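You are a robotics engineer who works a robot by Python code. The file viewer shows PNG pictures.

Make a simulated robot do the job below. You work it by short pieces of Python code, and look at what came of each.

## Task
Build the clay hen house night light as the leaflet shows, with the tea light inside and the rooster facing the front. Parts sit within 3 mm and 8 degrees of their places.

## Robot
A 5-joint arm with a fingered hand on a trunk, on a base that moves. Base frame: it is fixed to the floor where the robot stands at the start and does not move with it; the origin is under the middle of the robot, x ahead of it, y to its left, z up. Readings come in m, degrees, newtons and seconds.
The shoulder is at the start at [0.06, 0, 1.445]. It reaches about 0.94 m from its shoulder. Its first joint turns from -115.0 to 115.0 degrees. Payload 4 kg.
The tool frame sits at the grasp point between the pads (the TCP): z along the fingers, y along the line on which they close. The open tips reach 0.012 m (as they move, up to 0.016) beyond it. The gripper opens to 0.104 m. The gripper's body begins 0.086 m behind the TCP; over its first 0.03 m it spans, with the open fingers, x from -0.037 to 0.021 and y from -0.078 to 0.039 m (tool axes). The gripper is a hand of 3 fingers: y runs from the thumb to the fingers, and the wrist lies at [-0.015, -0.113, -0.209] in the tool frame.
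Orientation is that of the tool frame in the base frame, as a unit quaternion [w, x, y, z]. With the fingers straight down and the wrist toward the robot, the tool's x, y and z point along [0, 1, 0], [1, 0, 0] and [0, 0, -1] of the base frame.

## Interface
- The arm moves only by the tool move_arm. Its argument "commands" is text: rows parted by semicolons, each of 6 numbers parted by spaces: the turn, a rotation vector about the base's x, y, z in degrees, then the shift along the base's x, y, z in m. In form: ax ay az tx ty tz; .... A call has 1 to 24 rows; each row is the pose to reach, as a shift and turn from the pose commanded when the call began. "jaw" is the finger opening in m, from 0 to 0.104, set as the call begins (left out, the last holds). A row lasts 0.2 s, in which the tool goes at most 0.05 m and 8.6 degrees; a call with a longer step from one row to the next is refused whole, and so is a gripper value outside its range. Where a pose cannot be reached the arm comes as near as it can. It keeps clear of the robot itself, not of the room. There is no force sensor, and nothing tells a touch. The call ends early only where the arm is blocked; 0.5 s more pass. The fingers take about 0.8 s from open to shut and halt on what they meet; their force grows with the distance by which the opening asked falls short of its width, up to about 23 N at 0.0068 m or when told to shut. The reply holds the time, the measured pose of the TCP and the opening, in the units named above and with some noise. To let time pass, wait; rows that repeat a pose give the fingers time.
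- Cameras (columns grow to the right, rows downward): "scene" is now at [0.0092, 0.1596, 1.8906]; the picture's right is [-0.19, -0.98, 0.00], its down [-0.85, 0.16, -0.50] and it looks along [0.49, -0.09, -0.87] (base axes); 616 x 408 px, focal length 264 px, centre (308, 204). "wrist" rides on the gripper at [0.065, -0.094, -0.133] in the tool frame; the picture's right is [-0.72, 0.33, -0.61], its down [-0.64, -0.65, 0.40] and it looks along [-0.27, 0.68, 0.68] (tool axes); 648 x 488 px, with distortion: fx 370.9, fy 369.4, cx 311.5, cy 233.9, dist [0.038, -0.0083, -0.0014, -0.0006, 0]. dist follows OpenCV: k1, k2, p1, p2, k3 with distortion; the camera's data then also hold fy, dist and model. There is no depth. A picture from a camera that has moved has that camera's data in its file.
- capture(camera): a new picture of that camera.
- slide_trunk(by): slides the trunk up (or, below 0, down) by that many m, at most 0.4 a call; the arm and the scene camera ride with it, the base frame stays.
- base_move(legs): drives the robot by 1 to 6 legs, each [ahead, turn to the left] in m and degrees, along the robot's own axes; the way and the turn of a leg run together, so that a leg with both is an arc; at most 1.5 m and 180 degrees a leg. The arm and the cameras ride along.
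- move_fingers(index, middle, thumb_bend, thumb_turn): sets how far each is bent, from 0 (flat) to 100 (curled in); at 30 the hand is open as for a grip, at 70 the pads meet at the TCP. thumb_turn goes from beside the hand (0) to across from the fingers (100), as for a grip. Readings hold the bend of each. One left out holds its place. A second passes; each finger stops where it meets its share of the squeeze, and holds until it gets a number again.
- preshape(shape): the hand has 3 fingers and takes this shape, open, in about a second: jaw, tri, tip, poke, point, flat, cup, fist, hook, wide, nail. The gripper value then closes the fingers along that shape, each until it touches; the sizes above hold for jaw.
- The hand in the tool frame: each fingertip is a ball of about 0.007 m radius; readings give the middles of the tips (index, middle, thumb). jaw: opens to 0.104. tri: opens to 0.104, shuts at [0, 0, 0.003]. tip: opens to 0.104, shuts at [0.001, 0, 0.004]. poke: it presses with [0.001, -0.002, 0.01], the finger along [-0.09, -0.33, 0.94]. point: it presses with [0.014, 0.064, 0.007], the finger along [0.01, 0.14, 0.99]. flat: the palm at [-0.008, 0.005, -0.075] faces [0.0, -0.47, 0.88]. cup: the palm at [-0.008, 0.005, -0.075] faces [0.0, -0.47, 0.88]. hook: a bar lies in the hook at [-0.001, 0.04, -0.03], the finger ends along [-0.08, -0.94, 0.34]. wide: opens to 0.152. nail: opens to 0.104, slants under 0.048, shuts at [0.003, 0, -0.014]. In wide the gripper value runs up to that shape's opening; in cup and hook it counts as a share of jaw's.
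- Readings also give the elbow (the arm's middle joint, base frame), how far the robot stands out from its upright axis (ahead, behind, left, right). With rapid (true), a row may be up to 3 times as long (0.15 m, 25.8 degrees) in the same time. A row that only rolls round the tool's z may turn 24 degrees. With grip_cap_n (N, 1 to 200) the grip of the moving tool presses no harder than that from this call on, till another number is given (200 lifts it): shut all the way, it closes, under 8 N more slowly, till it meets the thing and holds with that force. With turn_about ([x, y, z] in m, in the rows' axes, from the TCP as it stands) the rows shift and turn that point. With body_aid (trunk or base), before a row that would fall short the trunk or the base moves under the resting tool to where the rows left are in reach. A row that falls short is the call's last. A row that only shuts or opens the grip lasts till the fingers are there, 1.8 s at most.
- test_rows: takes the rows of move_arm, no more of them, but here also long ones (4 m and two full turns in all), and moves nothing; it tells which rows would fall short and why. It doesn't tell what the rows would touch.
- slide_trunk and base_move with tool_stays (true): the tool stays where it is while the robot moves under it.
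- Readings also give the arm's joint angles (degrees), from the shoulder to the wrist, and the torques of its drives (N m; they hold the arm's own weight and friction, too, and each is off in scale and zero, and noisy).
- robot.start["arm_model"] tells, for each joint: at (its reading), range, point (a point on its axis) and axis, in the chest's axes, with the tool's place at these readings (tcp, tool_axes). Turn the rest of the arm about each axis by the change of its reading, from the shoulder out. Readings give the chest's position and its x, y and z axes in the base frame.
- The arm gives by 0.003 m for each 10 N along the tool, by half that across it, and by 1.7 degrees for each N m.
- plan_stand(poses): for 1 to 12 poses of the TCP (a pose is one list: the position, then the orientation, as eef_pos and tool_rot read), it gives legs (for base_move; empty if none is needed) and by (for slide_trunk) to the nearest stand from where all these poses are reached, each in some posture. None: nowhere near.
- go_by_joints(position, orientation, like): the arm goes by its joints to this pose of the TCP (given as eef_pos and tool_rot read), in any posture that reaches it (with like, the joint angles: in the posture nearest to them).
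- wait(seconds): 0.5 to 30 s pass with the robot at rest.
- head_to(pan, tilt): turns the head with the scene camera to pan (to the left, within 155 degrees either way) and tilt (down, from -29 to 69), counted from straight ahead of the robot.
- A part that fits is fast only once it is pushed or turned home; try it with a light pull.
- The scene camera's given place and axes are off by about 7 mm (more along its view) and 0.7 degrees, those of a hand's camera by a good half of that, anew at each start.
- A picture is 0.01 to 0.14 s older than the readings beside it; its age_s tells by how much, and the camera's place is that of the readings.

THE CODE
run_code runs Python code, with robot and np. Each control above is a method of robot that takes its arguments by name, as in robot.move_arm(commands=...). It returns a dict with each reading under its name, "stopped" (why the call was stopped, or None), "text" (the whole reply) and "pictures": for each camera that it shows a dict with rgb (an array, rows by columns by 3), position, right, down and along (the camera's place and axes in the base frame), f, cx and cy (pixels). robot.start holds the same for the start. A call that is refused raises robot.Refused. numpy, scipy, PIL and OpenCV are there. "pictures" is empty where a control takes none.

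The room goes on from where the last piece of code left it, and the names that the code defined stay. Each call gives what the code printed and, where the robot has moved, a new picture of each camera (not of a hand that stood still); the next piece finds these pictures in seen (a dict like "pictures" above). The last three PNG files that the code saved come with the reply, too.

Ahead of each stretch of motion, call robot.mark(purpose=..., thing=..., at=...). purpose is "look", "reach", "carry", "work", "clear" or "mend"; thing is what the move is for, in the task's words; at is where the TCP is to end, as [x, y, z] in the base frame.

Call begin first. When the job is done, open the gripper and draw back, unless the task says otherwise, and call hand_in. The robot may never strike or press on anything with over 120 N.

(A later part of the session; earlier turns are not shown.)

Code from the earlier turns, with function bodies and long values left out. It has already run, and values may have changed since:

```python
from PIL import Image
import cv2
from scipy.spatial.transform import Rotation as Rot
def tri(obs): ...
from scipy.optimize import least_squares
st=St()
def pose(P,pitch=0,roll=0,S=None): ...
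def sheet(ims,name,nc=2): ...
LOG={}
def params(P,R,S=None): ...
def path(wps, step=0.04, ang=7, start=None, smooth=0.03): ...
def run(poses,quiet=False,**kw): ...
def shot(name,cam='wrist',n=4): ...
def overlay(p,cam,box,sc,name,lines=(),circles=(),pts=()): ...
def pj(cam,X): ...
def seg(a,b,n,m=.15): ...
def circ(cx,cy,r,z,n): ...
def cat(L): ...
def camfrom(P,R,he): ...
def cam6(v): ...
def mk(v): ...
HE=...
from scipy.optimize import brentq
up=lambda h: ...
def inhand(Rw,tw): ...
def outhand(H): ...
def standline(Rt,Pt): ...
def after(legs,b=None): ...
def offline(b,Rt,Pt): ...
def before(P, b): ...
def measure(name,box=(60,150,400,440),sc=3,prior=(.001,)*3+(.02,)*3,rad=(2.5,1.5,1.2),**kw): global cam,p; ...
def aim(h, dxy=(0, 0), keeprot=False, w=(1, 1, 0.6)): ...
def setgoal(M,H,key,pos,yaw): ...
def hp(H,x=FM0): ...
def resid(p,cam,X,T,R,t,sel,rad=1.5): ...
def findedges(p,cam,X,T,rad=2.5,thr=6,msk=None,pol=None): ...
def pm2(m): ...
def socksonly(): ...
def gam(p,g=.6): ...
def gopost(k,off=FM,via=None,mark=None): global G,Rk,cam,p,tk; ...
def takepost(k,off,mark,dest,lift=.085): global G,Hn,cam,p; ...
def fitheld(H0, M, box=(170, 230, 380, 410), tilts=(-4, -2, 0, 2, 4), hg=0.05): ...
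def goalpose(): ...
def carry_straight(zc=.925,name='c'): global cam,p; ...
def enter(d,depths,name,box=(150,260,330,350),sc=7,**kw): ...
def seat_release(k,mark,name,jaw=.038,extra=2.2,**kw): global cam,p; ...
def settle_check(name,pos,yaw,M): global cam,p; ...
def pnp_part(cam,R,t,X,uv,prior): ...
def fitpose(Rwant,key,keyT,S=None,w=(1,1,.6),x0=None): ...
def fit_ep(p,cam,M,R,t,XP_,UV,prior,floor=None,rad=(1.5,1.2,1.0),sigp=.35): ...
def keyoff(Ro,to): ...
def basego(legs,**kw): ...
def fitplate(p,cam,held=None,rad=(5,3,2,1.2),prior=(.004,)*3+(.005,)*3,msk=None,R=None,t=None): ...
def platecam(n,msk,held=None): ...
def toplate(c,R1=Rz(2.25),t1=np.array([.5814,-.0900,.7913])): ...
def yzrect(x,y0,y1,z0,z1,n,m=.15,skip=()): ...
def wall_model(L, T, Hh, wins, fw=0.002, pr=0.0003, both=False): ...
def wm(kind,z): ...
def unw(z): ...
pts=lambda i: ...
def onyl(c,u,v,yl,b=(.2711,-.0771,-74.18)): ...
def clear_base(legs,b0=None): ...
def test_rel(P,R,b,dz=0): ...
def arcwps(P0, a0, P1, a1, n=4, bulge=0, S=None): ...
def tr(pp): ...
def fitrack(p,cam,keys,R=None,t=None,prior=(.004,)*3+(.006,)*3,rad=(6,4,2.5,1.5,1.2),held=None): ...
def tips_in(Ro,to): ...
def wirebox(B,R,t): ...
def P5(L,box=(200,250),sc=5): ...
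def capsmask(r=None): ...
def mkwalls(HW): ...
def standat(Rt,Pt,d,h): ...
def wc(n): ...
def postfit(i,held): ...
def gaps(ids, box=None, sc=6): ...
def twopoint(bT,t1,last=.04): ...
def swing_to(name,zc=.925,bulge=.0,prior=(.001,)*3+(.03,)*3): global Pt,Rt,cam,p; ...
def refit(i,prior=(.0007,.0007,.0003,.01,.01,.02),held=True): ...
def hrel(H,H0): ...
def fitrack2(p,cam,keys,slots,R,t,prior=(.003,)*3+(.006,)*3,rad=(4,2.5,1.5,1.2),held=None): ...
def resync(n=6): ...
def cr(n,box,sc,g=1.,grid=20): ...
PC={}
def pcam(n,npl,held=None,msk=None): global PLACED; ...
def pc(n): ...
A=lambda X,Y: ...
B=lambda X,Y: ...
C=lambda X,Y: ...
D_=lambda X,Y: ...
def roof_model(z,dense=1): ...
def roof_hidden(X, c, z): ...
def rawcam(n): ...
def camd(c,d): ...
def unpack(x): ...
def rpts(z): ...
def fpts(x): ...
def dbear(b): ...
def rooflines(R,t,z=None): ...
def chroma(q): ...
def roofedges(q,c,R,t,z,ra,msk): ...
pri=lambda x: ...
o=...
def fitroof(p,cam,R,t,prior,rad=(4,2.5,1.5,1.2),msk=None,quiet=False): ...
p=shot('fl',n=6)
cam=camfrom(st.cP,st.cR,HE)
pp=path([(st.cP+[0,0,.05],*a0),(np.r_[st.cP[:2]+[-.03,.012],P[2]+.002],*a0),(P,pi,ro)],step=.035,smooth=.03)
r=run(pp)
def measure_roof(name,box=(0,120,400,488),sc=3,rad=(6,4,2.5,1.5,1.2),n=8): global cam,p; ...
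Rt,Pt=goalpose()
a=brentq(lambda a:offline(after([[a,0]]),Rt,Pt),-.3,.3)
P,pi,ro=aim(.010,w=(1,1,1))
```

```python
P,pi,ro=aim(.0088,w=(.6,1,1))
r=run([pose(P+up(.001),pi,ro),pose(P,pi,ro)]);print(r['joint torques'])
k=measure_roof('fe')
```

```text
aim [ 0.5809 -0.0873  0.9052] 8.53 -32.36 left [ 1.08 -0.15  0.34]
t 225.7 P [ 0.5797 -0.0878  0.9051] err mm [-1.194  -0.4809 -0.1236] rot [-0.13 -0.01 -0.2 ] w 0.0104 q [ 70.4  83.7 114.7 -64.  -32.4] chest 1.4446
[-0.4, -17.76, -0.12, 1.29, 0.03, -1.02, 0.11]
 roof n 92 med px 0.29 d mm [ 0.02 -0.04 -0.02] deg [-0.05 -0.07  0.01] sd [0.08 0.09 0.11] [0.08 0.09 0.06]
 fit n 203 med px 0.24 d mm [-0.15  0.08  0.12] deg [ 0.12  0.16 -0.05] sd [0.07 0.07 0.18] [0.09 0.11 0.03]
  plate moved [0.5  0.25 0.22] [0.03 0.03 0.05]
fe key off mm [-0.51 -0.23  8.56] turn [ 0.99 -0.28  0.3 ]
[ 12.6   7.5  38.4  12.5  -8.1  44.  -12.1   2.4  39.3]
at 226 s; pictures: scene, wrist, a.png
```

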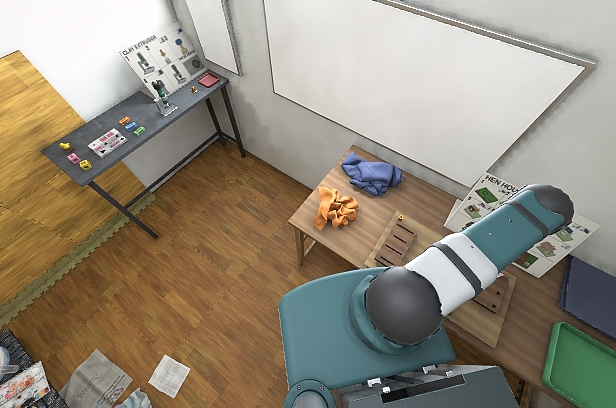

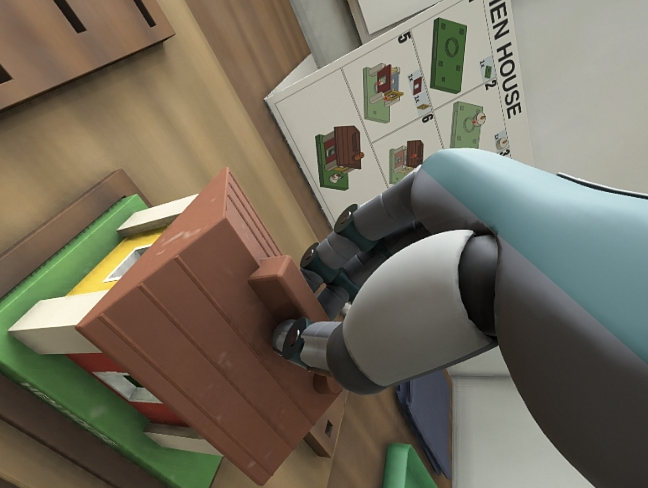

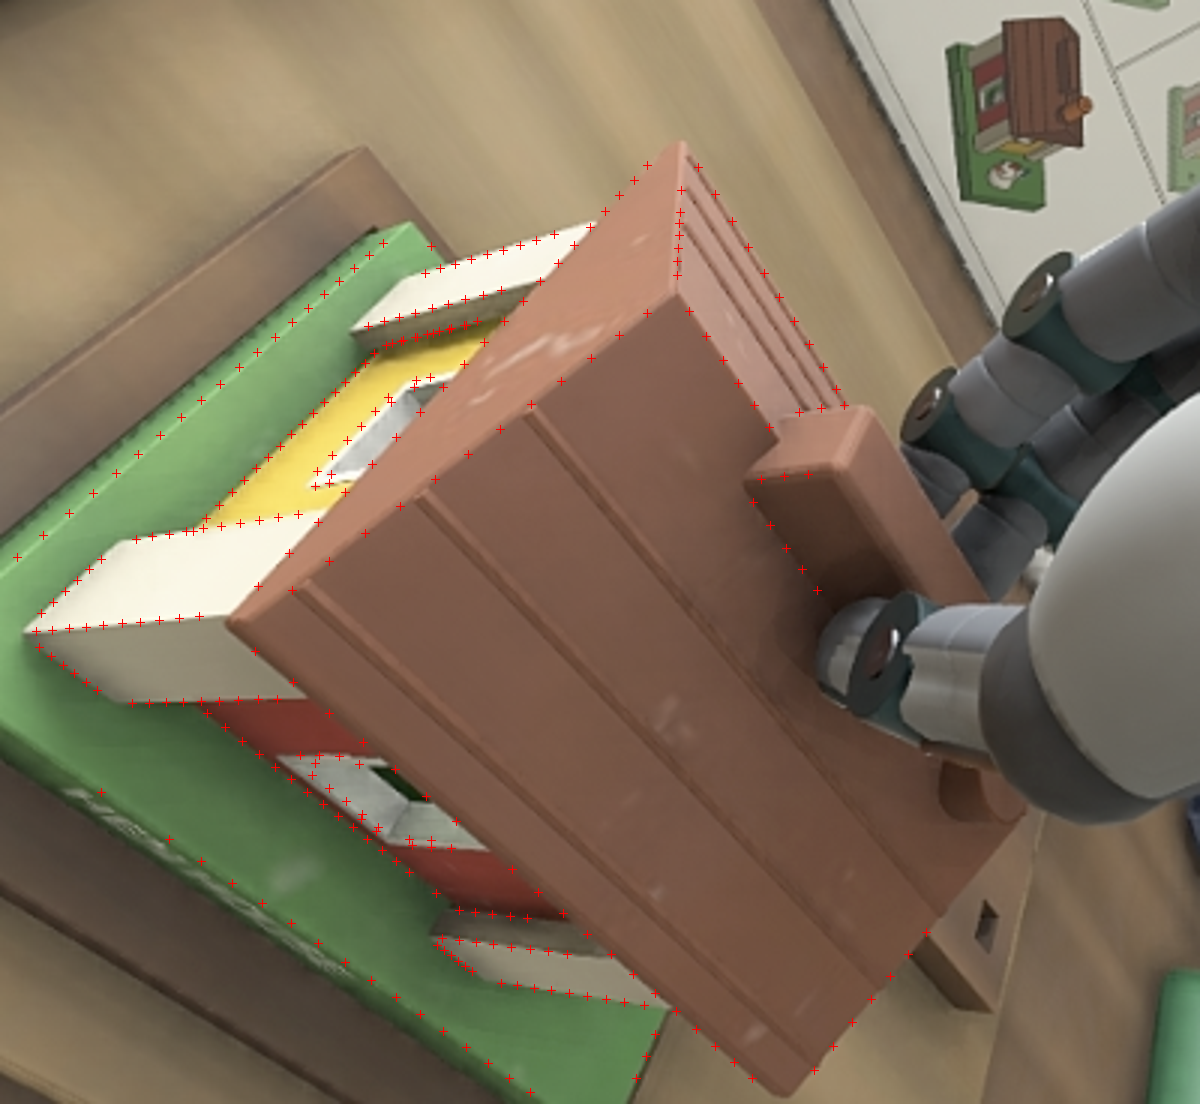

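```python
def lower(d,depths):
    pi,ro=params(st.cP,st.cR)[:2];P1=st.cP+st.Rp@np.r_[np.array(d)/1000,0]
    r=run([pose(P1+up(-h/1000),pi,ro) for h in depths]);print(r['joint torques'],r['fingertips']);return r
robot.mark(purpose='work',thing='roof',at=list(st.cP+up(-k[2])))
lower([.4,.2],[1.5,3.5,5.5]);k=measure_roof('ff')
```

```text
t 226.6 P [ 0.5806 -0.0884  0.9002] err mm [-0.6857 -1.2969  0.4768] rot [-0.15  0.02 -0.09] w 0.0104 q [ 70.4  84.5 113.8 -63.9 -32.4] chest 1.4446
[0.22, -17.31, -0.14, 0.79, 0.06, -1.05, 0.12] [[0.0053, 0.0112, 0.003], [-0.0113, 0.0111, 0.0041], [0.0001, -0.0135, 0.0027]]
 roof n 92 med px 0.28 d mm [ 0.02  0.03 -0.03] deg [ 0.04 -0.    0.04] sd [0.08 0.09 0.11] [0.08 0.09 0.06]
 fit n 191 med px 0.28 d mm [-0.15  0.08  0.07] deg [ 0.09  0.15 -0.04] sd [0.07 0.07 0.18] [0.08 0.11 0.03]
  plate moved [-0.21  0.9  -0.04] [0.23 0.09 0.05]
ff key off mm [ 0.   -0.65  3.07] turn [ 0.81 -0.37  0.34]
[ 12.6   7.5  38.4  12.5  -8.1  44.  -12.1   2.4  39.4]
at 227 s; pictures: scene, wrist, a.png
```

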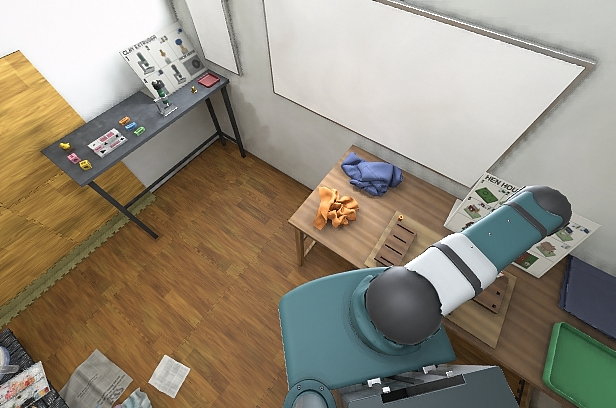

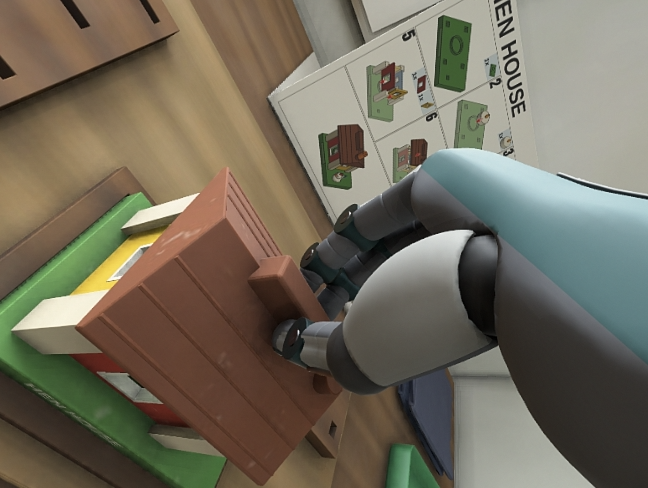

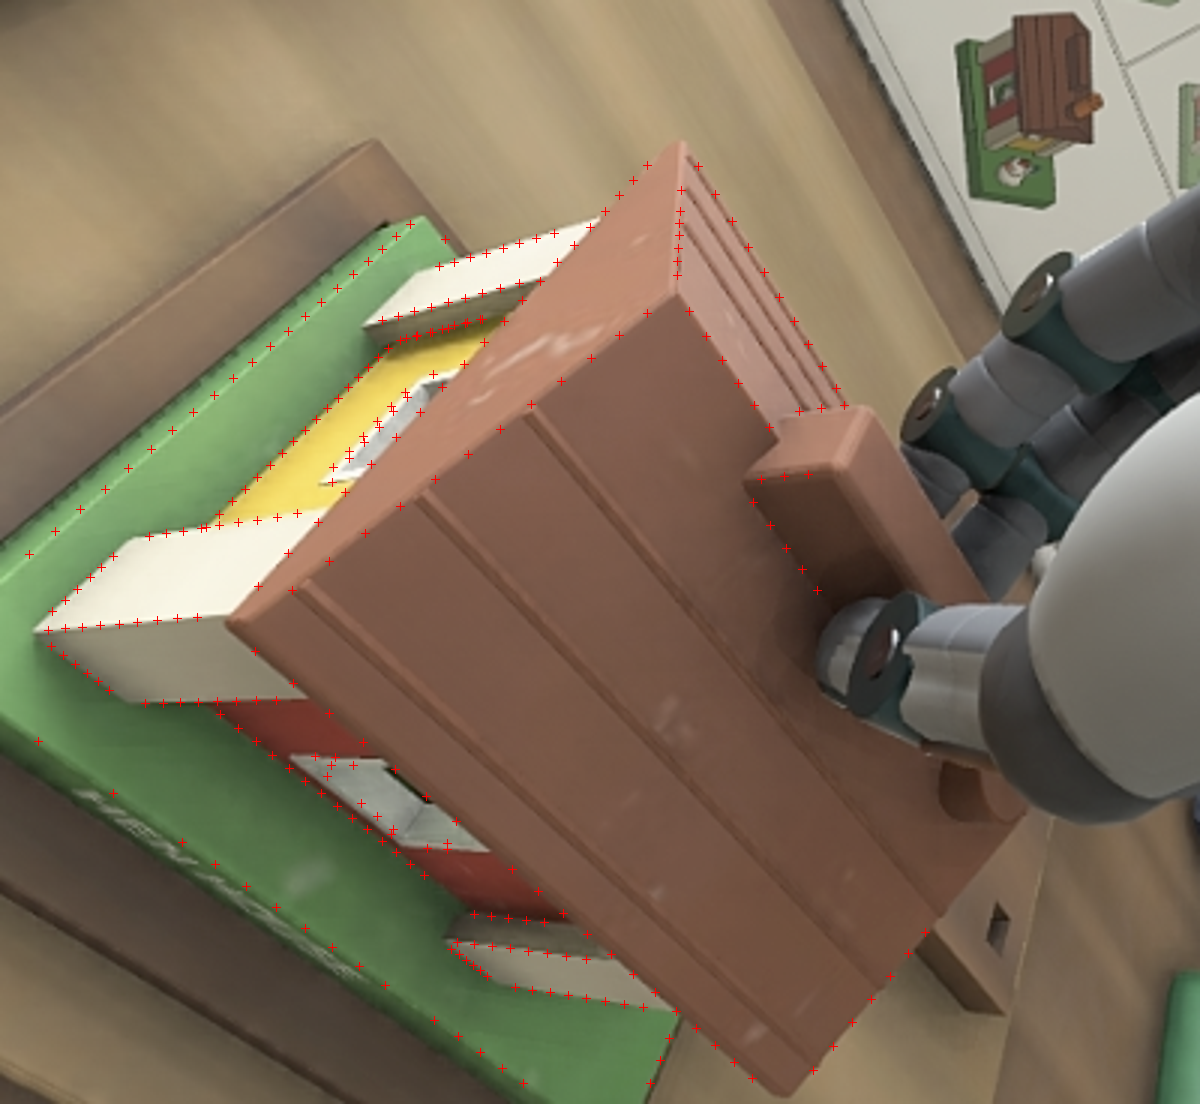

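```python
tp0,Rp0=st.tp.copy(),st.Rp.copy()
lower([0,.5],[2.2,4,5.2]);k=measure_roof('fs')
```

```text
t 227.4 P [ 0.5818 -0.0874  0.8942] err mm [ 0.535  -0.7964 -0.3262] rot [-0.07 -0.05 -0.14] w 0.0099 q [ 70.3  85.4 112.9 -63.9 -32.4] chest 1.4446
[-0.62, -17.15, -0.1, 1.18, 0.05, -0.87, 0.16] [[0.0065, 0.0111, 0.0038], [-0.0105, 0.0108, 0.0028], [0.0001, -0.0135, 0.0027]]
 roof n 93 med px 0.21 d mm [ 0.18 -0.61  0.23] deg [-0.84 -0.23 -1.88] sd [0.07 0.08 0.11] [0.08 0.09 0.06]
 fit n 169 med px 0.23 d mm [-0.09  0.02  0.09] deg [-0.    0.02 -0.04] sd [0.07 0.07 0.19] [0.09 0.11 0.03]
  plate moved [-0.1  -0.05 -0.23] [-0.26 -0.19  0.09]
fs key off mm [ 0.47 -1.03 -1.67] turn [ 0.23 -0.41 -1.56]
[ 12.2   8.8  37.   12.3  -6.5  44.5 -12.2   2.   39.2]
at 227 s; pictures: scene, wrist, a.png
```

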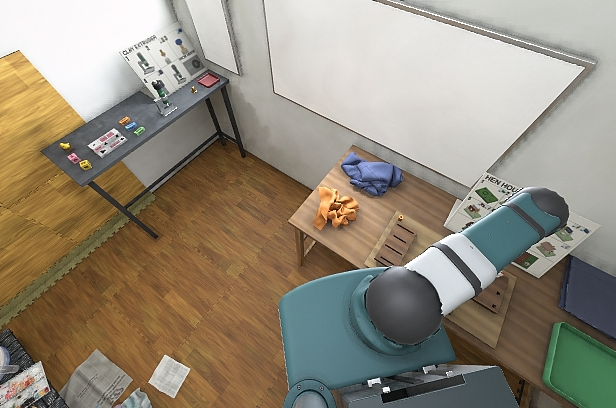

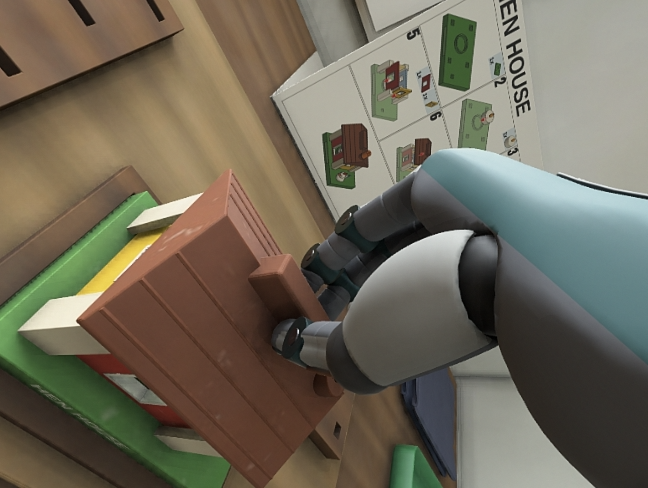

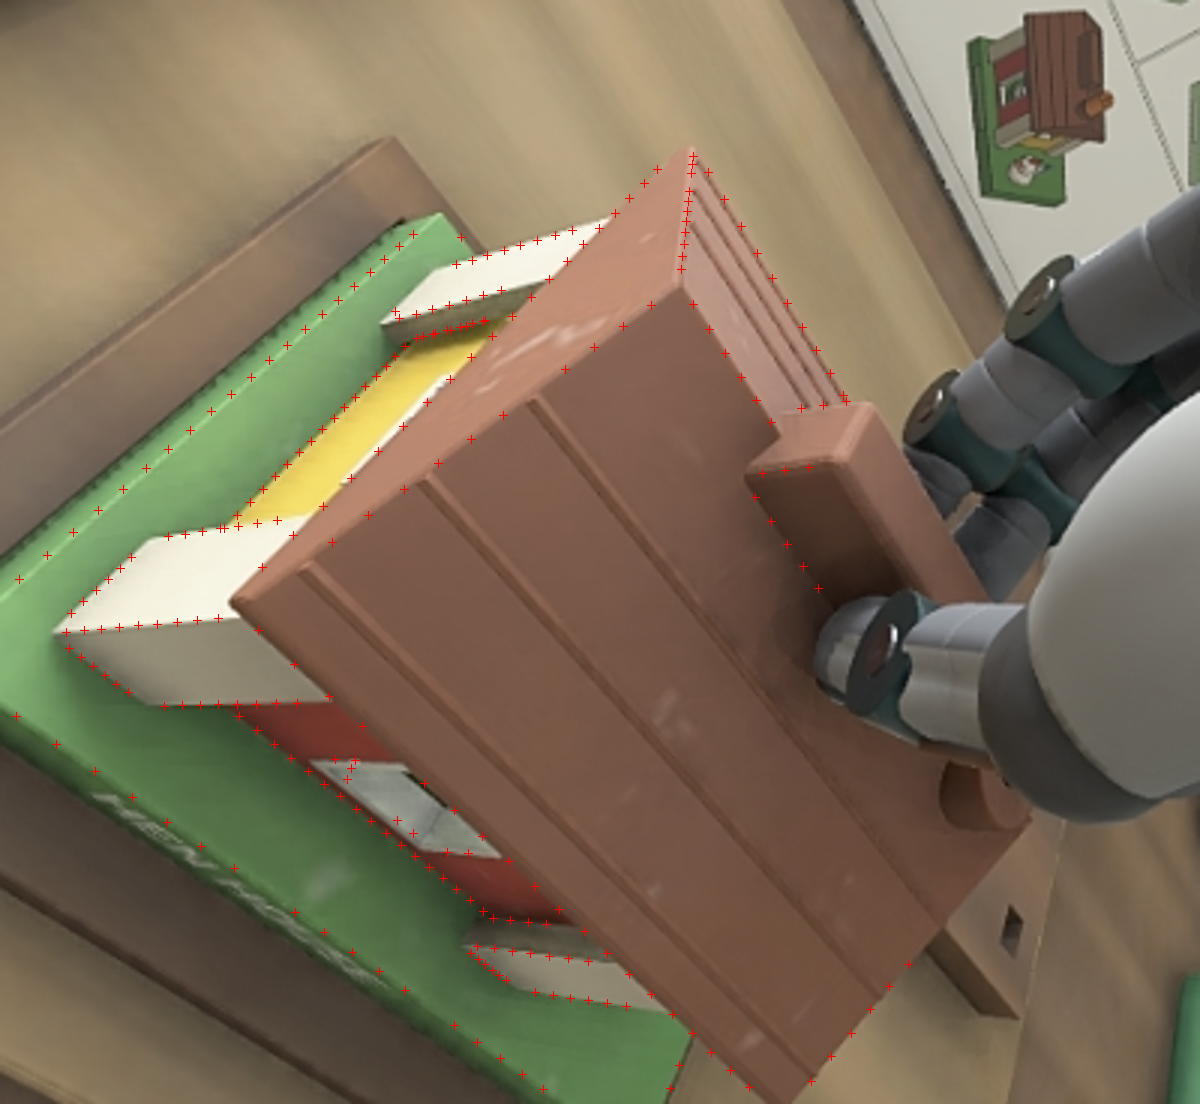

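```python
lower([0,.3],[1.6]);k=measure_roof('fs2')
```

```text
t 228.1 P [ 0.5819 -0.0874  0.8941] err mm [ 0.6478 -1.0962  1.1734] rot [-0.07 -0.05 -0.18] w 0.0103 q [ 70.2  85.5 112.7 -63.8 -32.3] chest 1.4446
[-0.88, -15.92, -0.1, 1.74, 0.04, -0.66, 0.23] [[0.0065, 0.0111, 0.0038], [-0.0113, 0.0106, 0.004], [-0.0001, -0.0118, 0.0034]]
 roof n 94 med px 0.19 d mm [-0.52 -0.18  0.16] deg [-0.09  1.05  0.03] sd [0.07 0.09 0.11] [0.08 0.09 0.06]
 fit n 163 med px 0.28 d mm [-0.05 -0.07  0.05] deg [-0.03  0.09 -0.04] sd [0.08 0.08 0.22] [0.11 0.12 0.03]
  plate moved [-0.55 -0.87 -1.28] [-0.5  -0.22 -0.24]
fs2 key off mm [ 0.74 -0.59 -1.83] turn [ 0.67  0.84 -1.24]
[ 12.1   8.9  37.1  11.9  -7.6  43.7 -10.6   1.8  38.4]
at 228 s; pictures: scene, wrist, a.png
```

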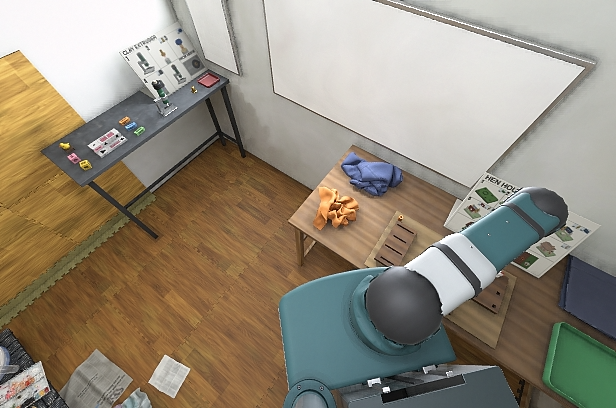

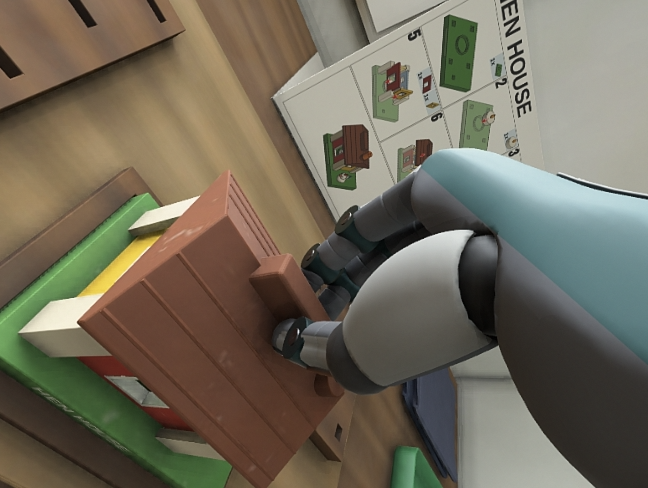

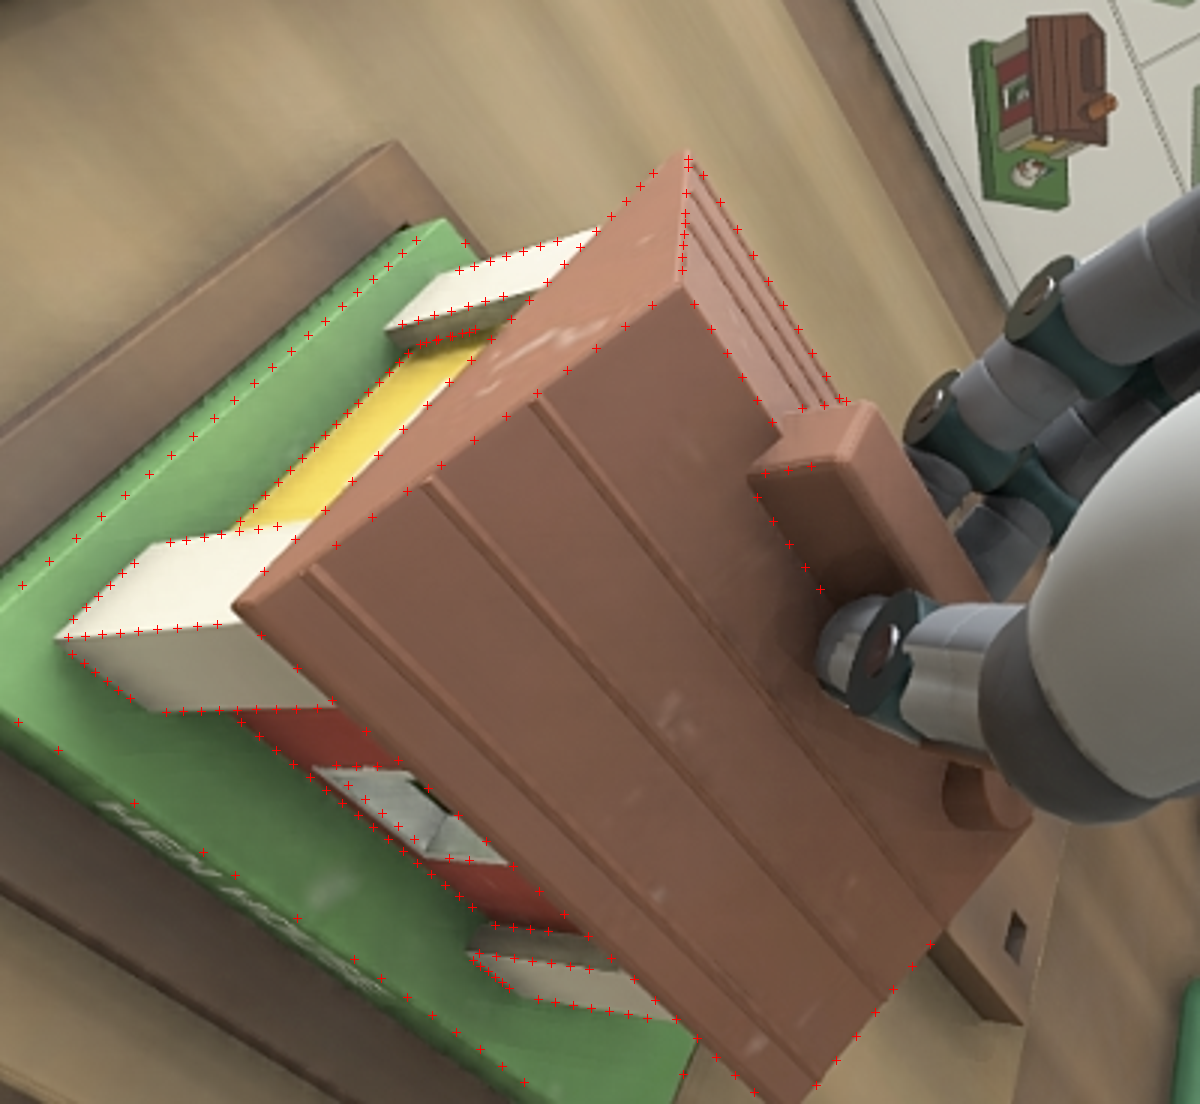

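```python
import inspect
print(st.r['text'])
p=shot('rf_end',n=4);s=shot('rf_end_s',cam='scene',n=4)
Image.fromarray(p['rgb']).resize((1296,976),Image.BICUBIC).save('a.png')
Image.fromarray(s['rgb']).resize((1232,816),Image.BICUBIC).save('b.png')
print(list(LOG.keys()))
print(list(PC.keys()))
print([n for n in LOG if 'rack' in LOG[n]])
```

```text
time_s: 228.1
eef_pos: [0.5819, -0.0874, 0.8941]
tool_rot: [0.163, 0.675, 0.711, -0.112]
width: 0.0103
shape: jaw
bend: [67.0, 67.0, 66.0, 100.0]
fingertips: [[0.0065, 0.0111, 0.0038], [-0.0113, 0.0106, 0.004], [-0.0001, -0.0118, 0.0034]]
joint angles: [70.2, 85.5, 0.0, 112.7, 0.0, -63.8, -32.3]
joint torques: [-0.88, -15.92, -0.1, 1.74, 0.04, -0.66, 0.23]
elbow: [0.5223, -0.0548, 1.4347]
joints allow a turn about the tool's z of: [0.0, 0.0]
trunk travel left (down, up): [-0.958, 0.032]
robot x, y, heading: [0.163, 0.0217, 48.7]
stands out: [0.286, 0.286, 0.326, 0.427]
chest position: [0.1657, 0.0232, 1.4446]
chest axes: [[0.6613, 0.7501, 0.0], [-0.7501, 0.6613, 0.0001], [0.0001, -0.0001, 1.0]]
head pan, tilt: [-10.8, 60.2]
['w1', 'w2', 'w3', 'w4', 'w5', 'w6', 'w7', 'w8', 'w9', 'w9b', 'w10', 'w11', 'w12', 'w13', 'w14', 'w15', 'w16', 'w17', 'w18', 'w19', 'w20', 'w21', 'w22', 'pickB', 'heldB', 'cB', 'B1', 'B2', 'B3', 'B4', 'B5', 'B6', 'pickC', 'sC', 'heldC', 'C1', 'C2', 'C3', 'C4', 'C5', 'C6', 'C7', 'C8', 'pickA', 'pickA2', 'pickA3', 'heldA', 'cA', 'A1', 'A1b', 'A2', 'A3', 'A4', 'sA', 'y1h', 'y1g', 'y1c', 'y1l', 'y1m', 'y1n', 'y1a', 'y1b', 'y1d', 'y1e', 'y1f', 'y1s', 'y1r', 'bh', 'bg', 'bc', 'bl', 'bn0', 'bn', 'ba', 'bb', 'bd', 'be', 'bf', 'bgd', 'bs', 'bs2', 'br', 'rh', 'rg', 'rc', 'rl', 'rn', 'ra', 'rb', 'rd', 're', 'rf', 'rs', 'rr', 'y2h', 'y2g', 'y2c', 'y2l', 'y2n0', 'y2n', 'y2a', 'y2b', 'y2d', 'y2e', 'y2f', 'y2g2', 'y2s', 'y2s2',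 'y2r', 'h4', 'fh', 'fg', 'fc', 'fl', 'fa', 'fb', 'fd', 'fe', 'ff', 'fs', 'fs2', 'rf_end', 'rf_end_s']
['y1n', 'y1a', 'y1d', 'y1s', 'y2n', 'y2a', 'y2b', 'y2g2', 'ba', 'bd', 'bgd', 'ra', 'pickA2', 'heldA', 'pickC', 'C1', 'rl', 'bl', 'h4', 'fh']
['bh', 'bg', 'rh', 'rg', 'y2h', 'y2g']
at 228 s; pictures: a.png, b.png
```

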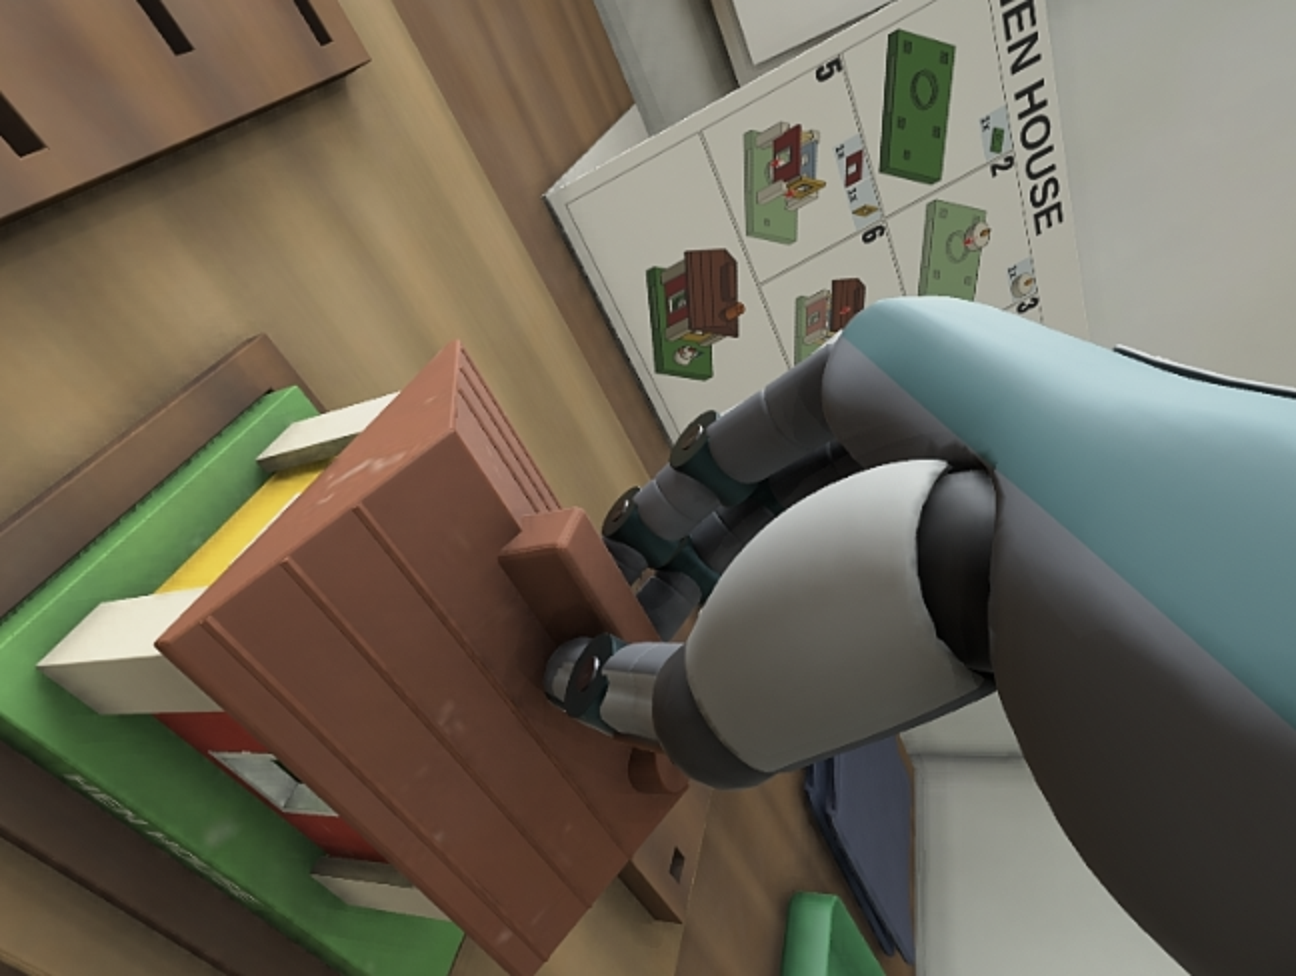

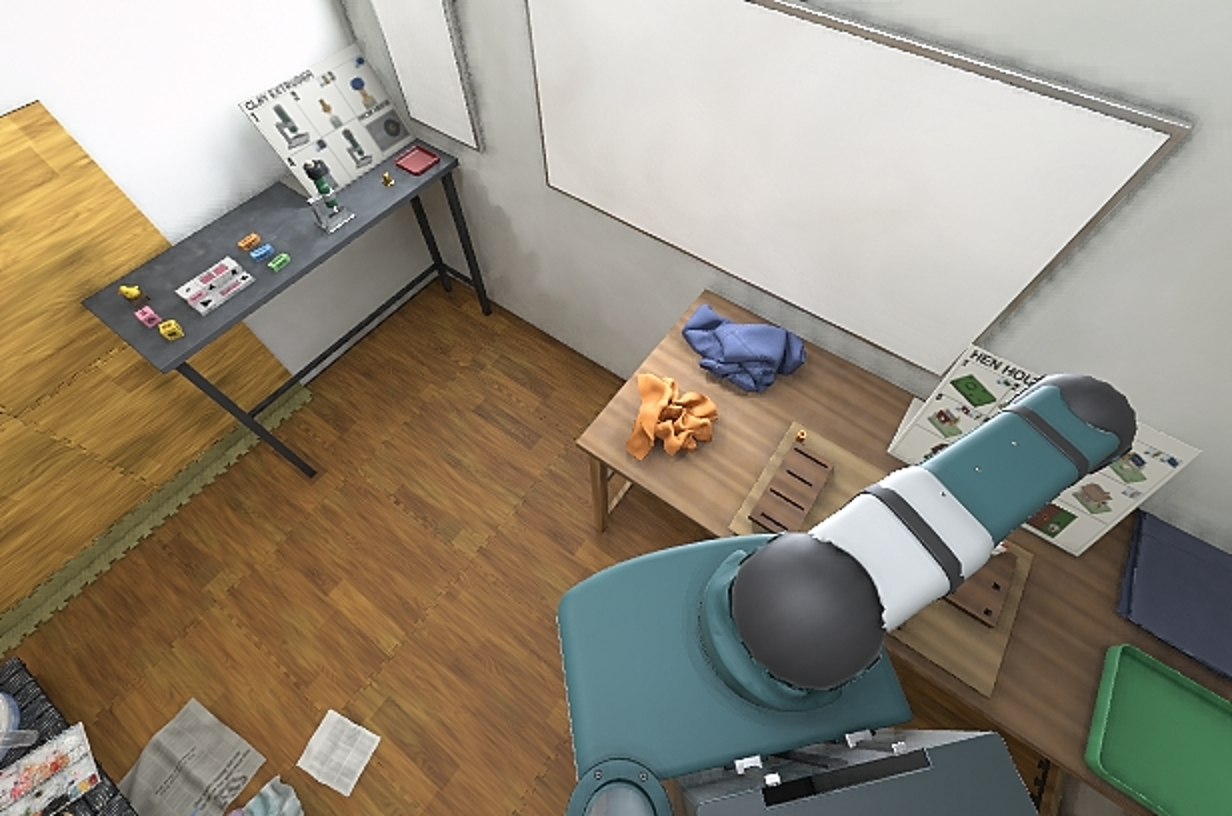

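```python
def orange(n):
    im=LOG[n]['rgb'].astype(float);hsv=cv2.cvtColor(LOG[n]['rgb'],cv2.COLOR_RGB2HSV)
    return hsv
for n in ['bh','bg','bl','rh','rg','rl','y2h','y2g','y2l','y1h','y1g','ra']:
    q=LOG[n];print(n,q['cP'].round(3),[round(x,1) for x in params(q['cP'],q['cR'])],q.get('rack',[None,None])[1])
ims=[Image.fromarray(LOG[n]['rgb']) for n in ['bh','bg','rh','rg','y2h','y2g']]
W=Image.new('RGB',(648*3,488*2))
for i,im in enumerate(ims):W.paste(im,(648*(i%3),488*(i//3)))
W.save('a.png')
```

```text
bh [0.738 0.106 0.858] [np.float64(-0.6), np.float64(-3.0), np.float64(-16.6), np.float64(9.9)] [ 0.5798 -0.0871  0.7848]
bg [0.739 0.105 0.826] [np.float64(-0.6), np.float64(-2.9), np.float64(-16.6), np.float64(9.8)] [ 0.5796 -0.0871  0.7851]
bl [0.739 0.105 0.923] [np.float64(-0.6), np.float64(-2.9), np.float64(-16.6), np.float64(9.7)] None
rh [0.617 0.099 0.858] [np.float64(-0.2), np.float64(0.1), np.float64(6.4), np.float64(-1.5)] [ 0.5821 -0.0876  0.7859]
rg [0.618 0.099 0.826] [np.float64(-0.1), np.float64(0.6), np.float64(6.4), np.float64(-1.6)] [ 0.582  -0.0876  0.7857]
rl [0.618 0.099 0.922] [np.float64(-0.1), np.float64(0.6), np.float64(6.4), np.float64(-1.6)] None
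y2h [0.679 0.107 0.86 ] [np.float64(-1.4), np.float64(3.9), np.float64(24.4), np.float64(-9.1)] [ 0.5836 -0.0842  0.7849]
y2g [0.683 0.105 0.827] [np.float64(-1.3), np.float64(4.1), np.float64(24.2), np.float64(-9.2)] [ 0.5831 -0.0838  0.7849]
y2l [0.682 0.105 0.923] [np.float64(-1.3), np.float64(4.0), np.float64(24.2), np.float64(-9.2)] None
y1h [0.555 0.088 0.892] [np.float64(-7.7), np.float64(-3.5), np.float64(37.3), np.float64(-22.7)] None
y1g [0.554 0.092 0.83 ] [np.float64(-7.7), np.float64(-3.6), np.float64(37.3), np.float64(-22.0)] None
ra [ 0.551 -0.087  0.922] [np.float64(-11.4), np.float64(-35.0), np.float64(28.0), np.float64(-40.0)] None
at 228 s; pictures: a.png
```

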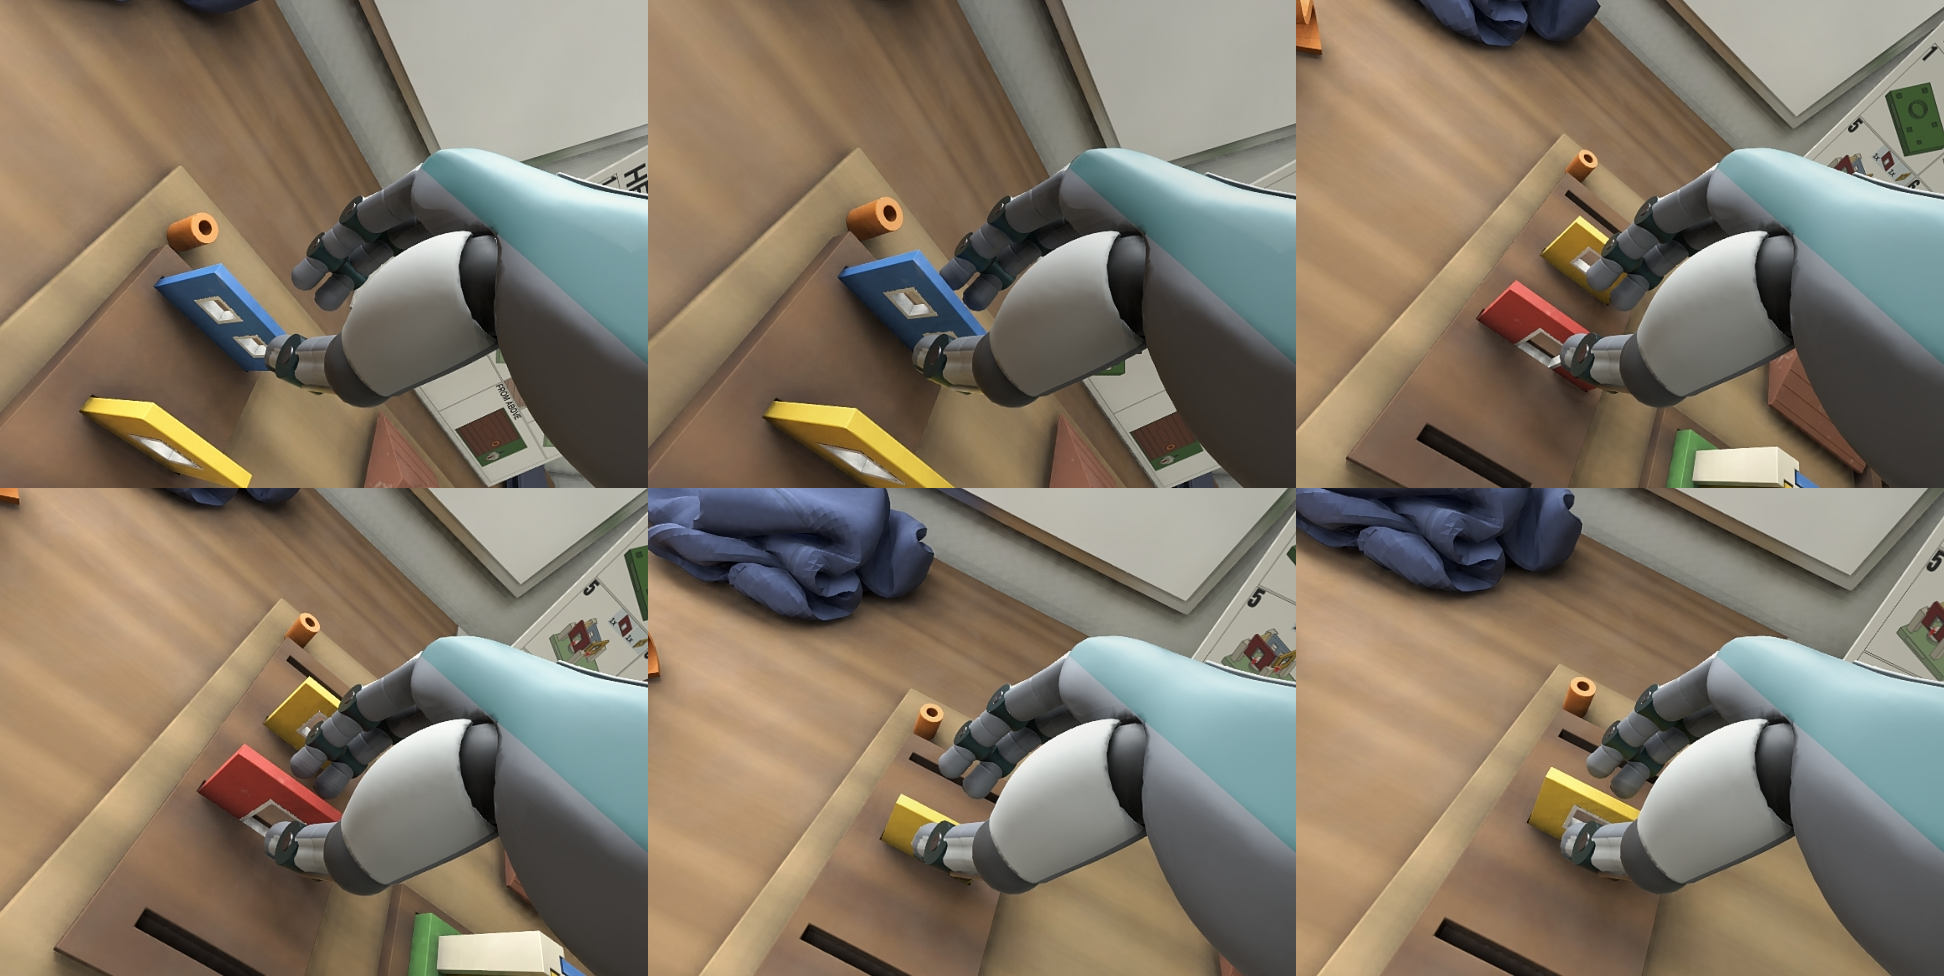

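```python
sheet([cr('bh',(155,195,235,265),9,grid=10),cr('bg',(185,180,265,250),9,grid=10),cr('y2h',(245,200,325,270),9,grid=10),cr('rg',(265,110,345,180),9,grid=10)],'a.png')
Image.fromarray(LOG['bl']['rgb']).save('b.png')
```

```text
at 228 s; pictures: a.png, b.png
```

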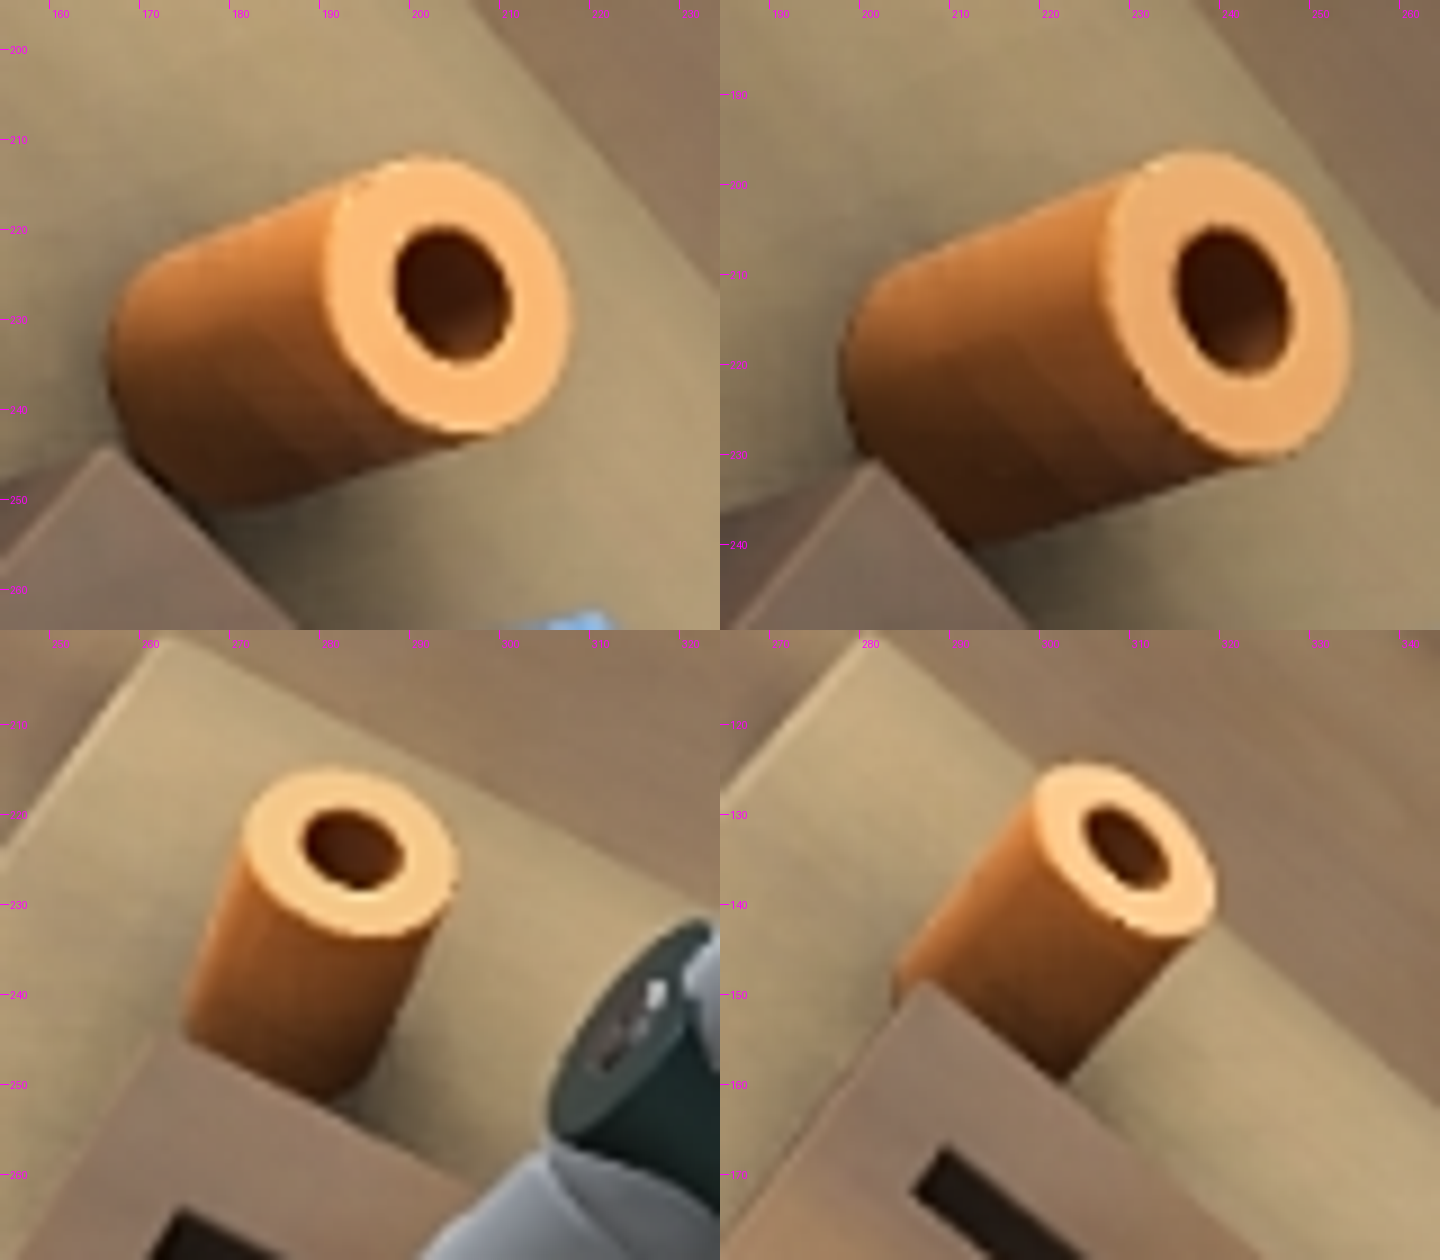

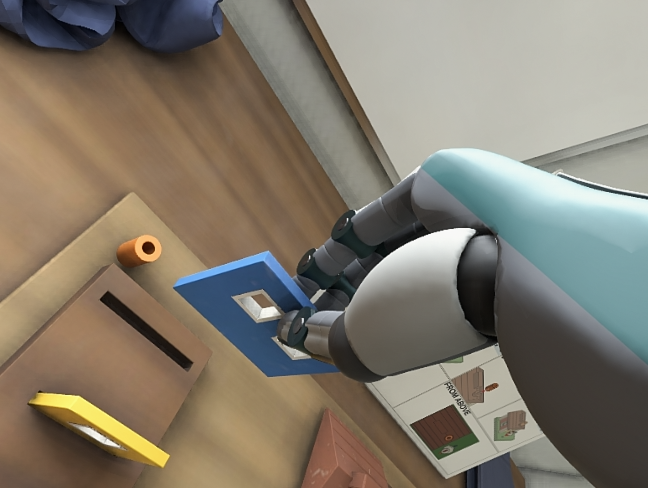

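```python
def rackcam(n):
    q=LOG[n];c=camfrom(q['cP'],q['cR'],HE);R1,t1=q['rack']
    Cm=np.stack([c['right'],c['down'],c['along']],1);return cam6(np.r_[R1.T@(c['position']-t1),Rot.from_matrix(R1.T@Cm).as_rotvec()])
RC={n:rackcam(n) for n in ['bh','bg','rh','rg','y2h','y2g']}
hole={'bh':(204.8,227.2),'bg':(241.5,212.9),'y2h':(283.7,223.9),'rg':(309.6,133.7)}
X,e=tri([(LOG[n]|RC[n],*hole[n]) for n in hole]) if 0 else (None,None)
```

```text
at 228 s; pictures: none, as the robot has not moved
```

```python
X,e=tri([(RC[n],*hole[n]) for n in hole]);print(X*1000,np.array(e)*1000)
def cylmodel(cpos,ro,ri,h,n=36,bottom=True):
    # cpos: camera position in the cylinder's frame (origin bottom centre). visible edges only
    a=np.arctan2(cpos[1],cpos[0]);d=np.hypot(*cpos[:2]);b=np.arccos(ro/d)
    parts=[circ(0,0,ro,h,n),circ(0,0,ri,h,n//2)]
    for s in(1,-1):
        x,y=ro*np.cos(a+s*b),ro*np.sin(a+s*b);parts.append(seg([x,y,0],[x,y,h],12,.08))
    t=a+np.linspace(-b,b,20)[1:-1]
    if bottom: parts.append((np.c_[ro*np.cos(t),ro*np.sin(t),0*t],np.c_[-np.sin(t),np.cos(t),0*t]))
    return cat(*parts)
v=np.r_[X[:2],-.021,.010,.0047,X[2]+.021]
names=list(RC)
rackB=[(np.array([-.1,.1,-.021]),np.array([.1,.2,-.004]))]
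for ra in(2.5,1.5,1.2):
    obs=[]
    for n in names:
        c=RC[n];Xm,Tm=cylmodel(c['position']-v[:3],*v[3:6]);uv,nn,ok=findedges(LOG[n],c,Xm+v[:3],Tm,rad=ra)
        if n not in('bh','bg'): ok&=Xm[:,2]>.008
        else: ok[-18:]&=(uv[-18:,1]<(240 if n=='bh' else 226))
        obs.append((c,uv,nn,ok))
    def f(z):
        o=[]
        for i,(c,uv,nn,ok) in enumerate(obs):
            Xm,_=cylmodel(c['position']-z[:3],*z[3:6]);o.append(((pj(c,Xm+z[:3])+z[6+2*i:8+2*i]-uv)*nn).sum(1)[ok]/.3)
        return np.r_[np.concatenate(o),z[6:]/.7]
    o=least_squares(f,np.r_[v[:6],np.zeros(2*len(names))],loss='soft_l1',x_scale=np.r_[[1e-3]*6,[1]*2*len(names)]);v=o.x
    print((v[:6]*1000).round(2),v[6:].round(1),np.median(abs(o.fun))*.3)
print(np.sqrt(np.diag(np.linalg.inv(o.jac.T@o.jac)))[:6]*1000)
ims=[]
for i,(n,box) in enumerate([('bh',(155,195,235,265)),('bg',(185,180,265,250)),('rg',(265,110,345,180)),('y2h',(245,200,325,270))]):
    Xm,_=cylmodel(RC[n]['position']-v[:3],*v[3:6]);ims.append(overlay(LOG[n],RC[n],box,8,None,pts=Xm+v[:3]))
sheet(ims,'a.png')
print(st.Rp0@v[:3]+st.tp0)
```

```text
[204.6407 226.4117   4.843 ] [0.2018 0.1848 0.5223 0.1619]
Traceback (most recent call last):
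  File "code181", line 17, in <module>
    c=RC[n];Xm,Tm=cylmodel(c['position']-v[:3],*v[3:6]);uv,nn,ok=findedges(LOG[n],c,Xm+v[:3],Tm,rad=ra)
                  ~~~~~~~~^^^^^^^^^^^^^^^^^^^^^^^^^^^^^
  File "code181", line 10, in cylmodel
    return cat(*parts)
TypeError: cat() takes 1 positional argument but 5 were given
at 228 s; pictures: none, as the robot has not moved
```

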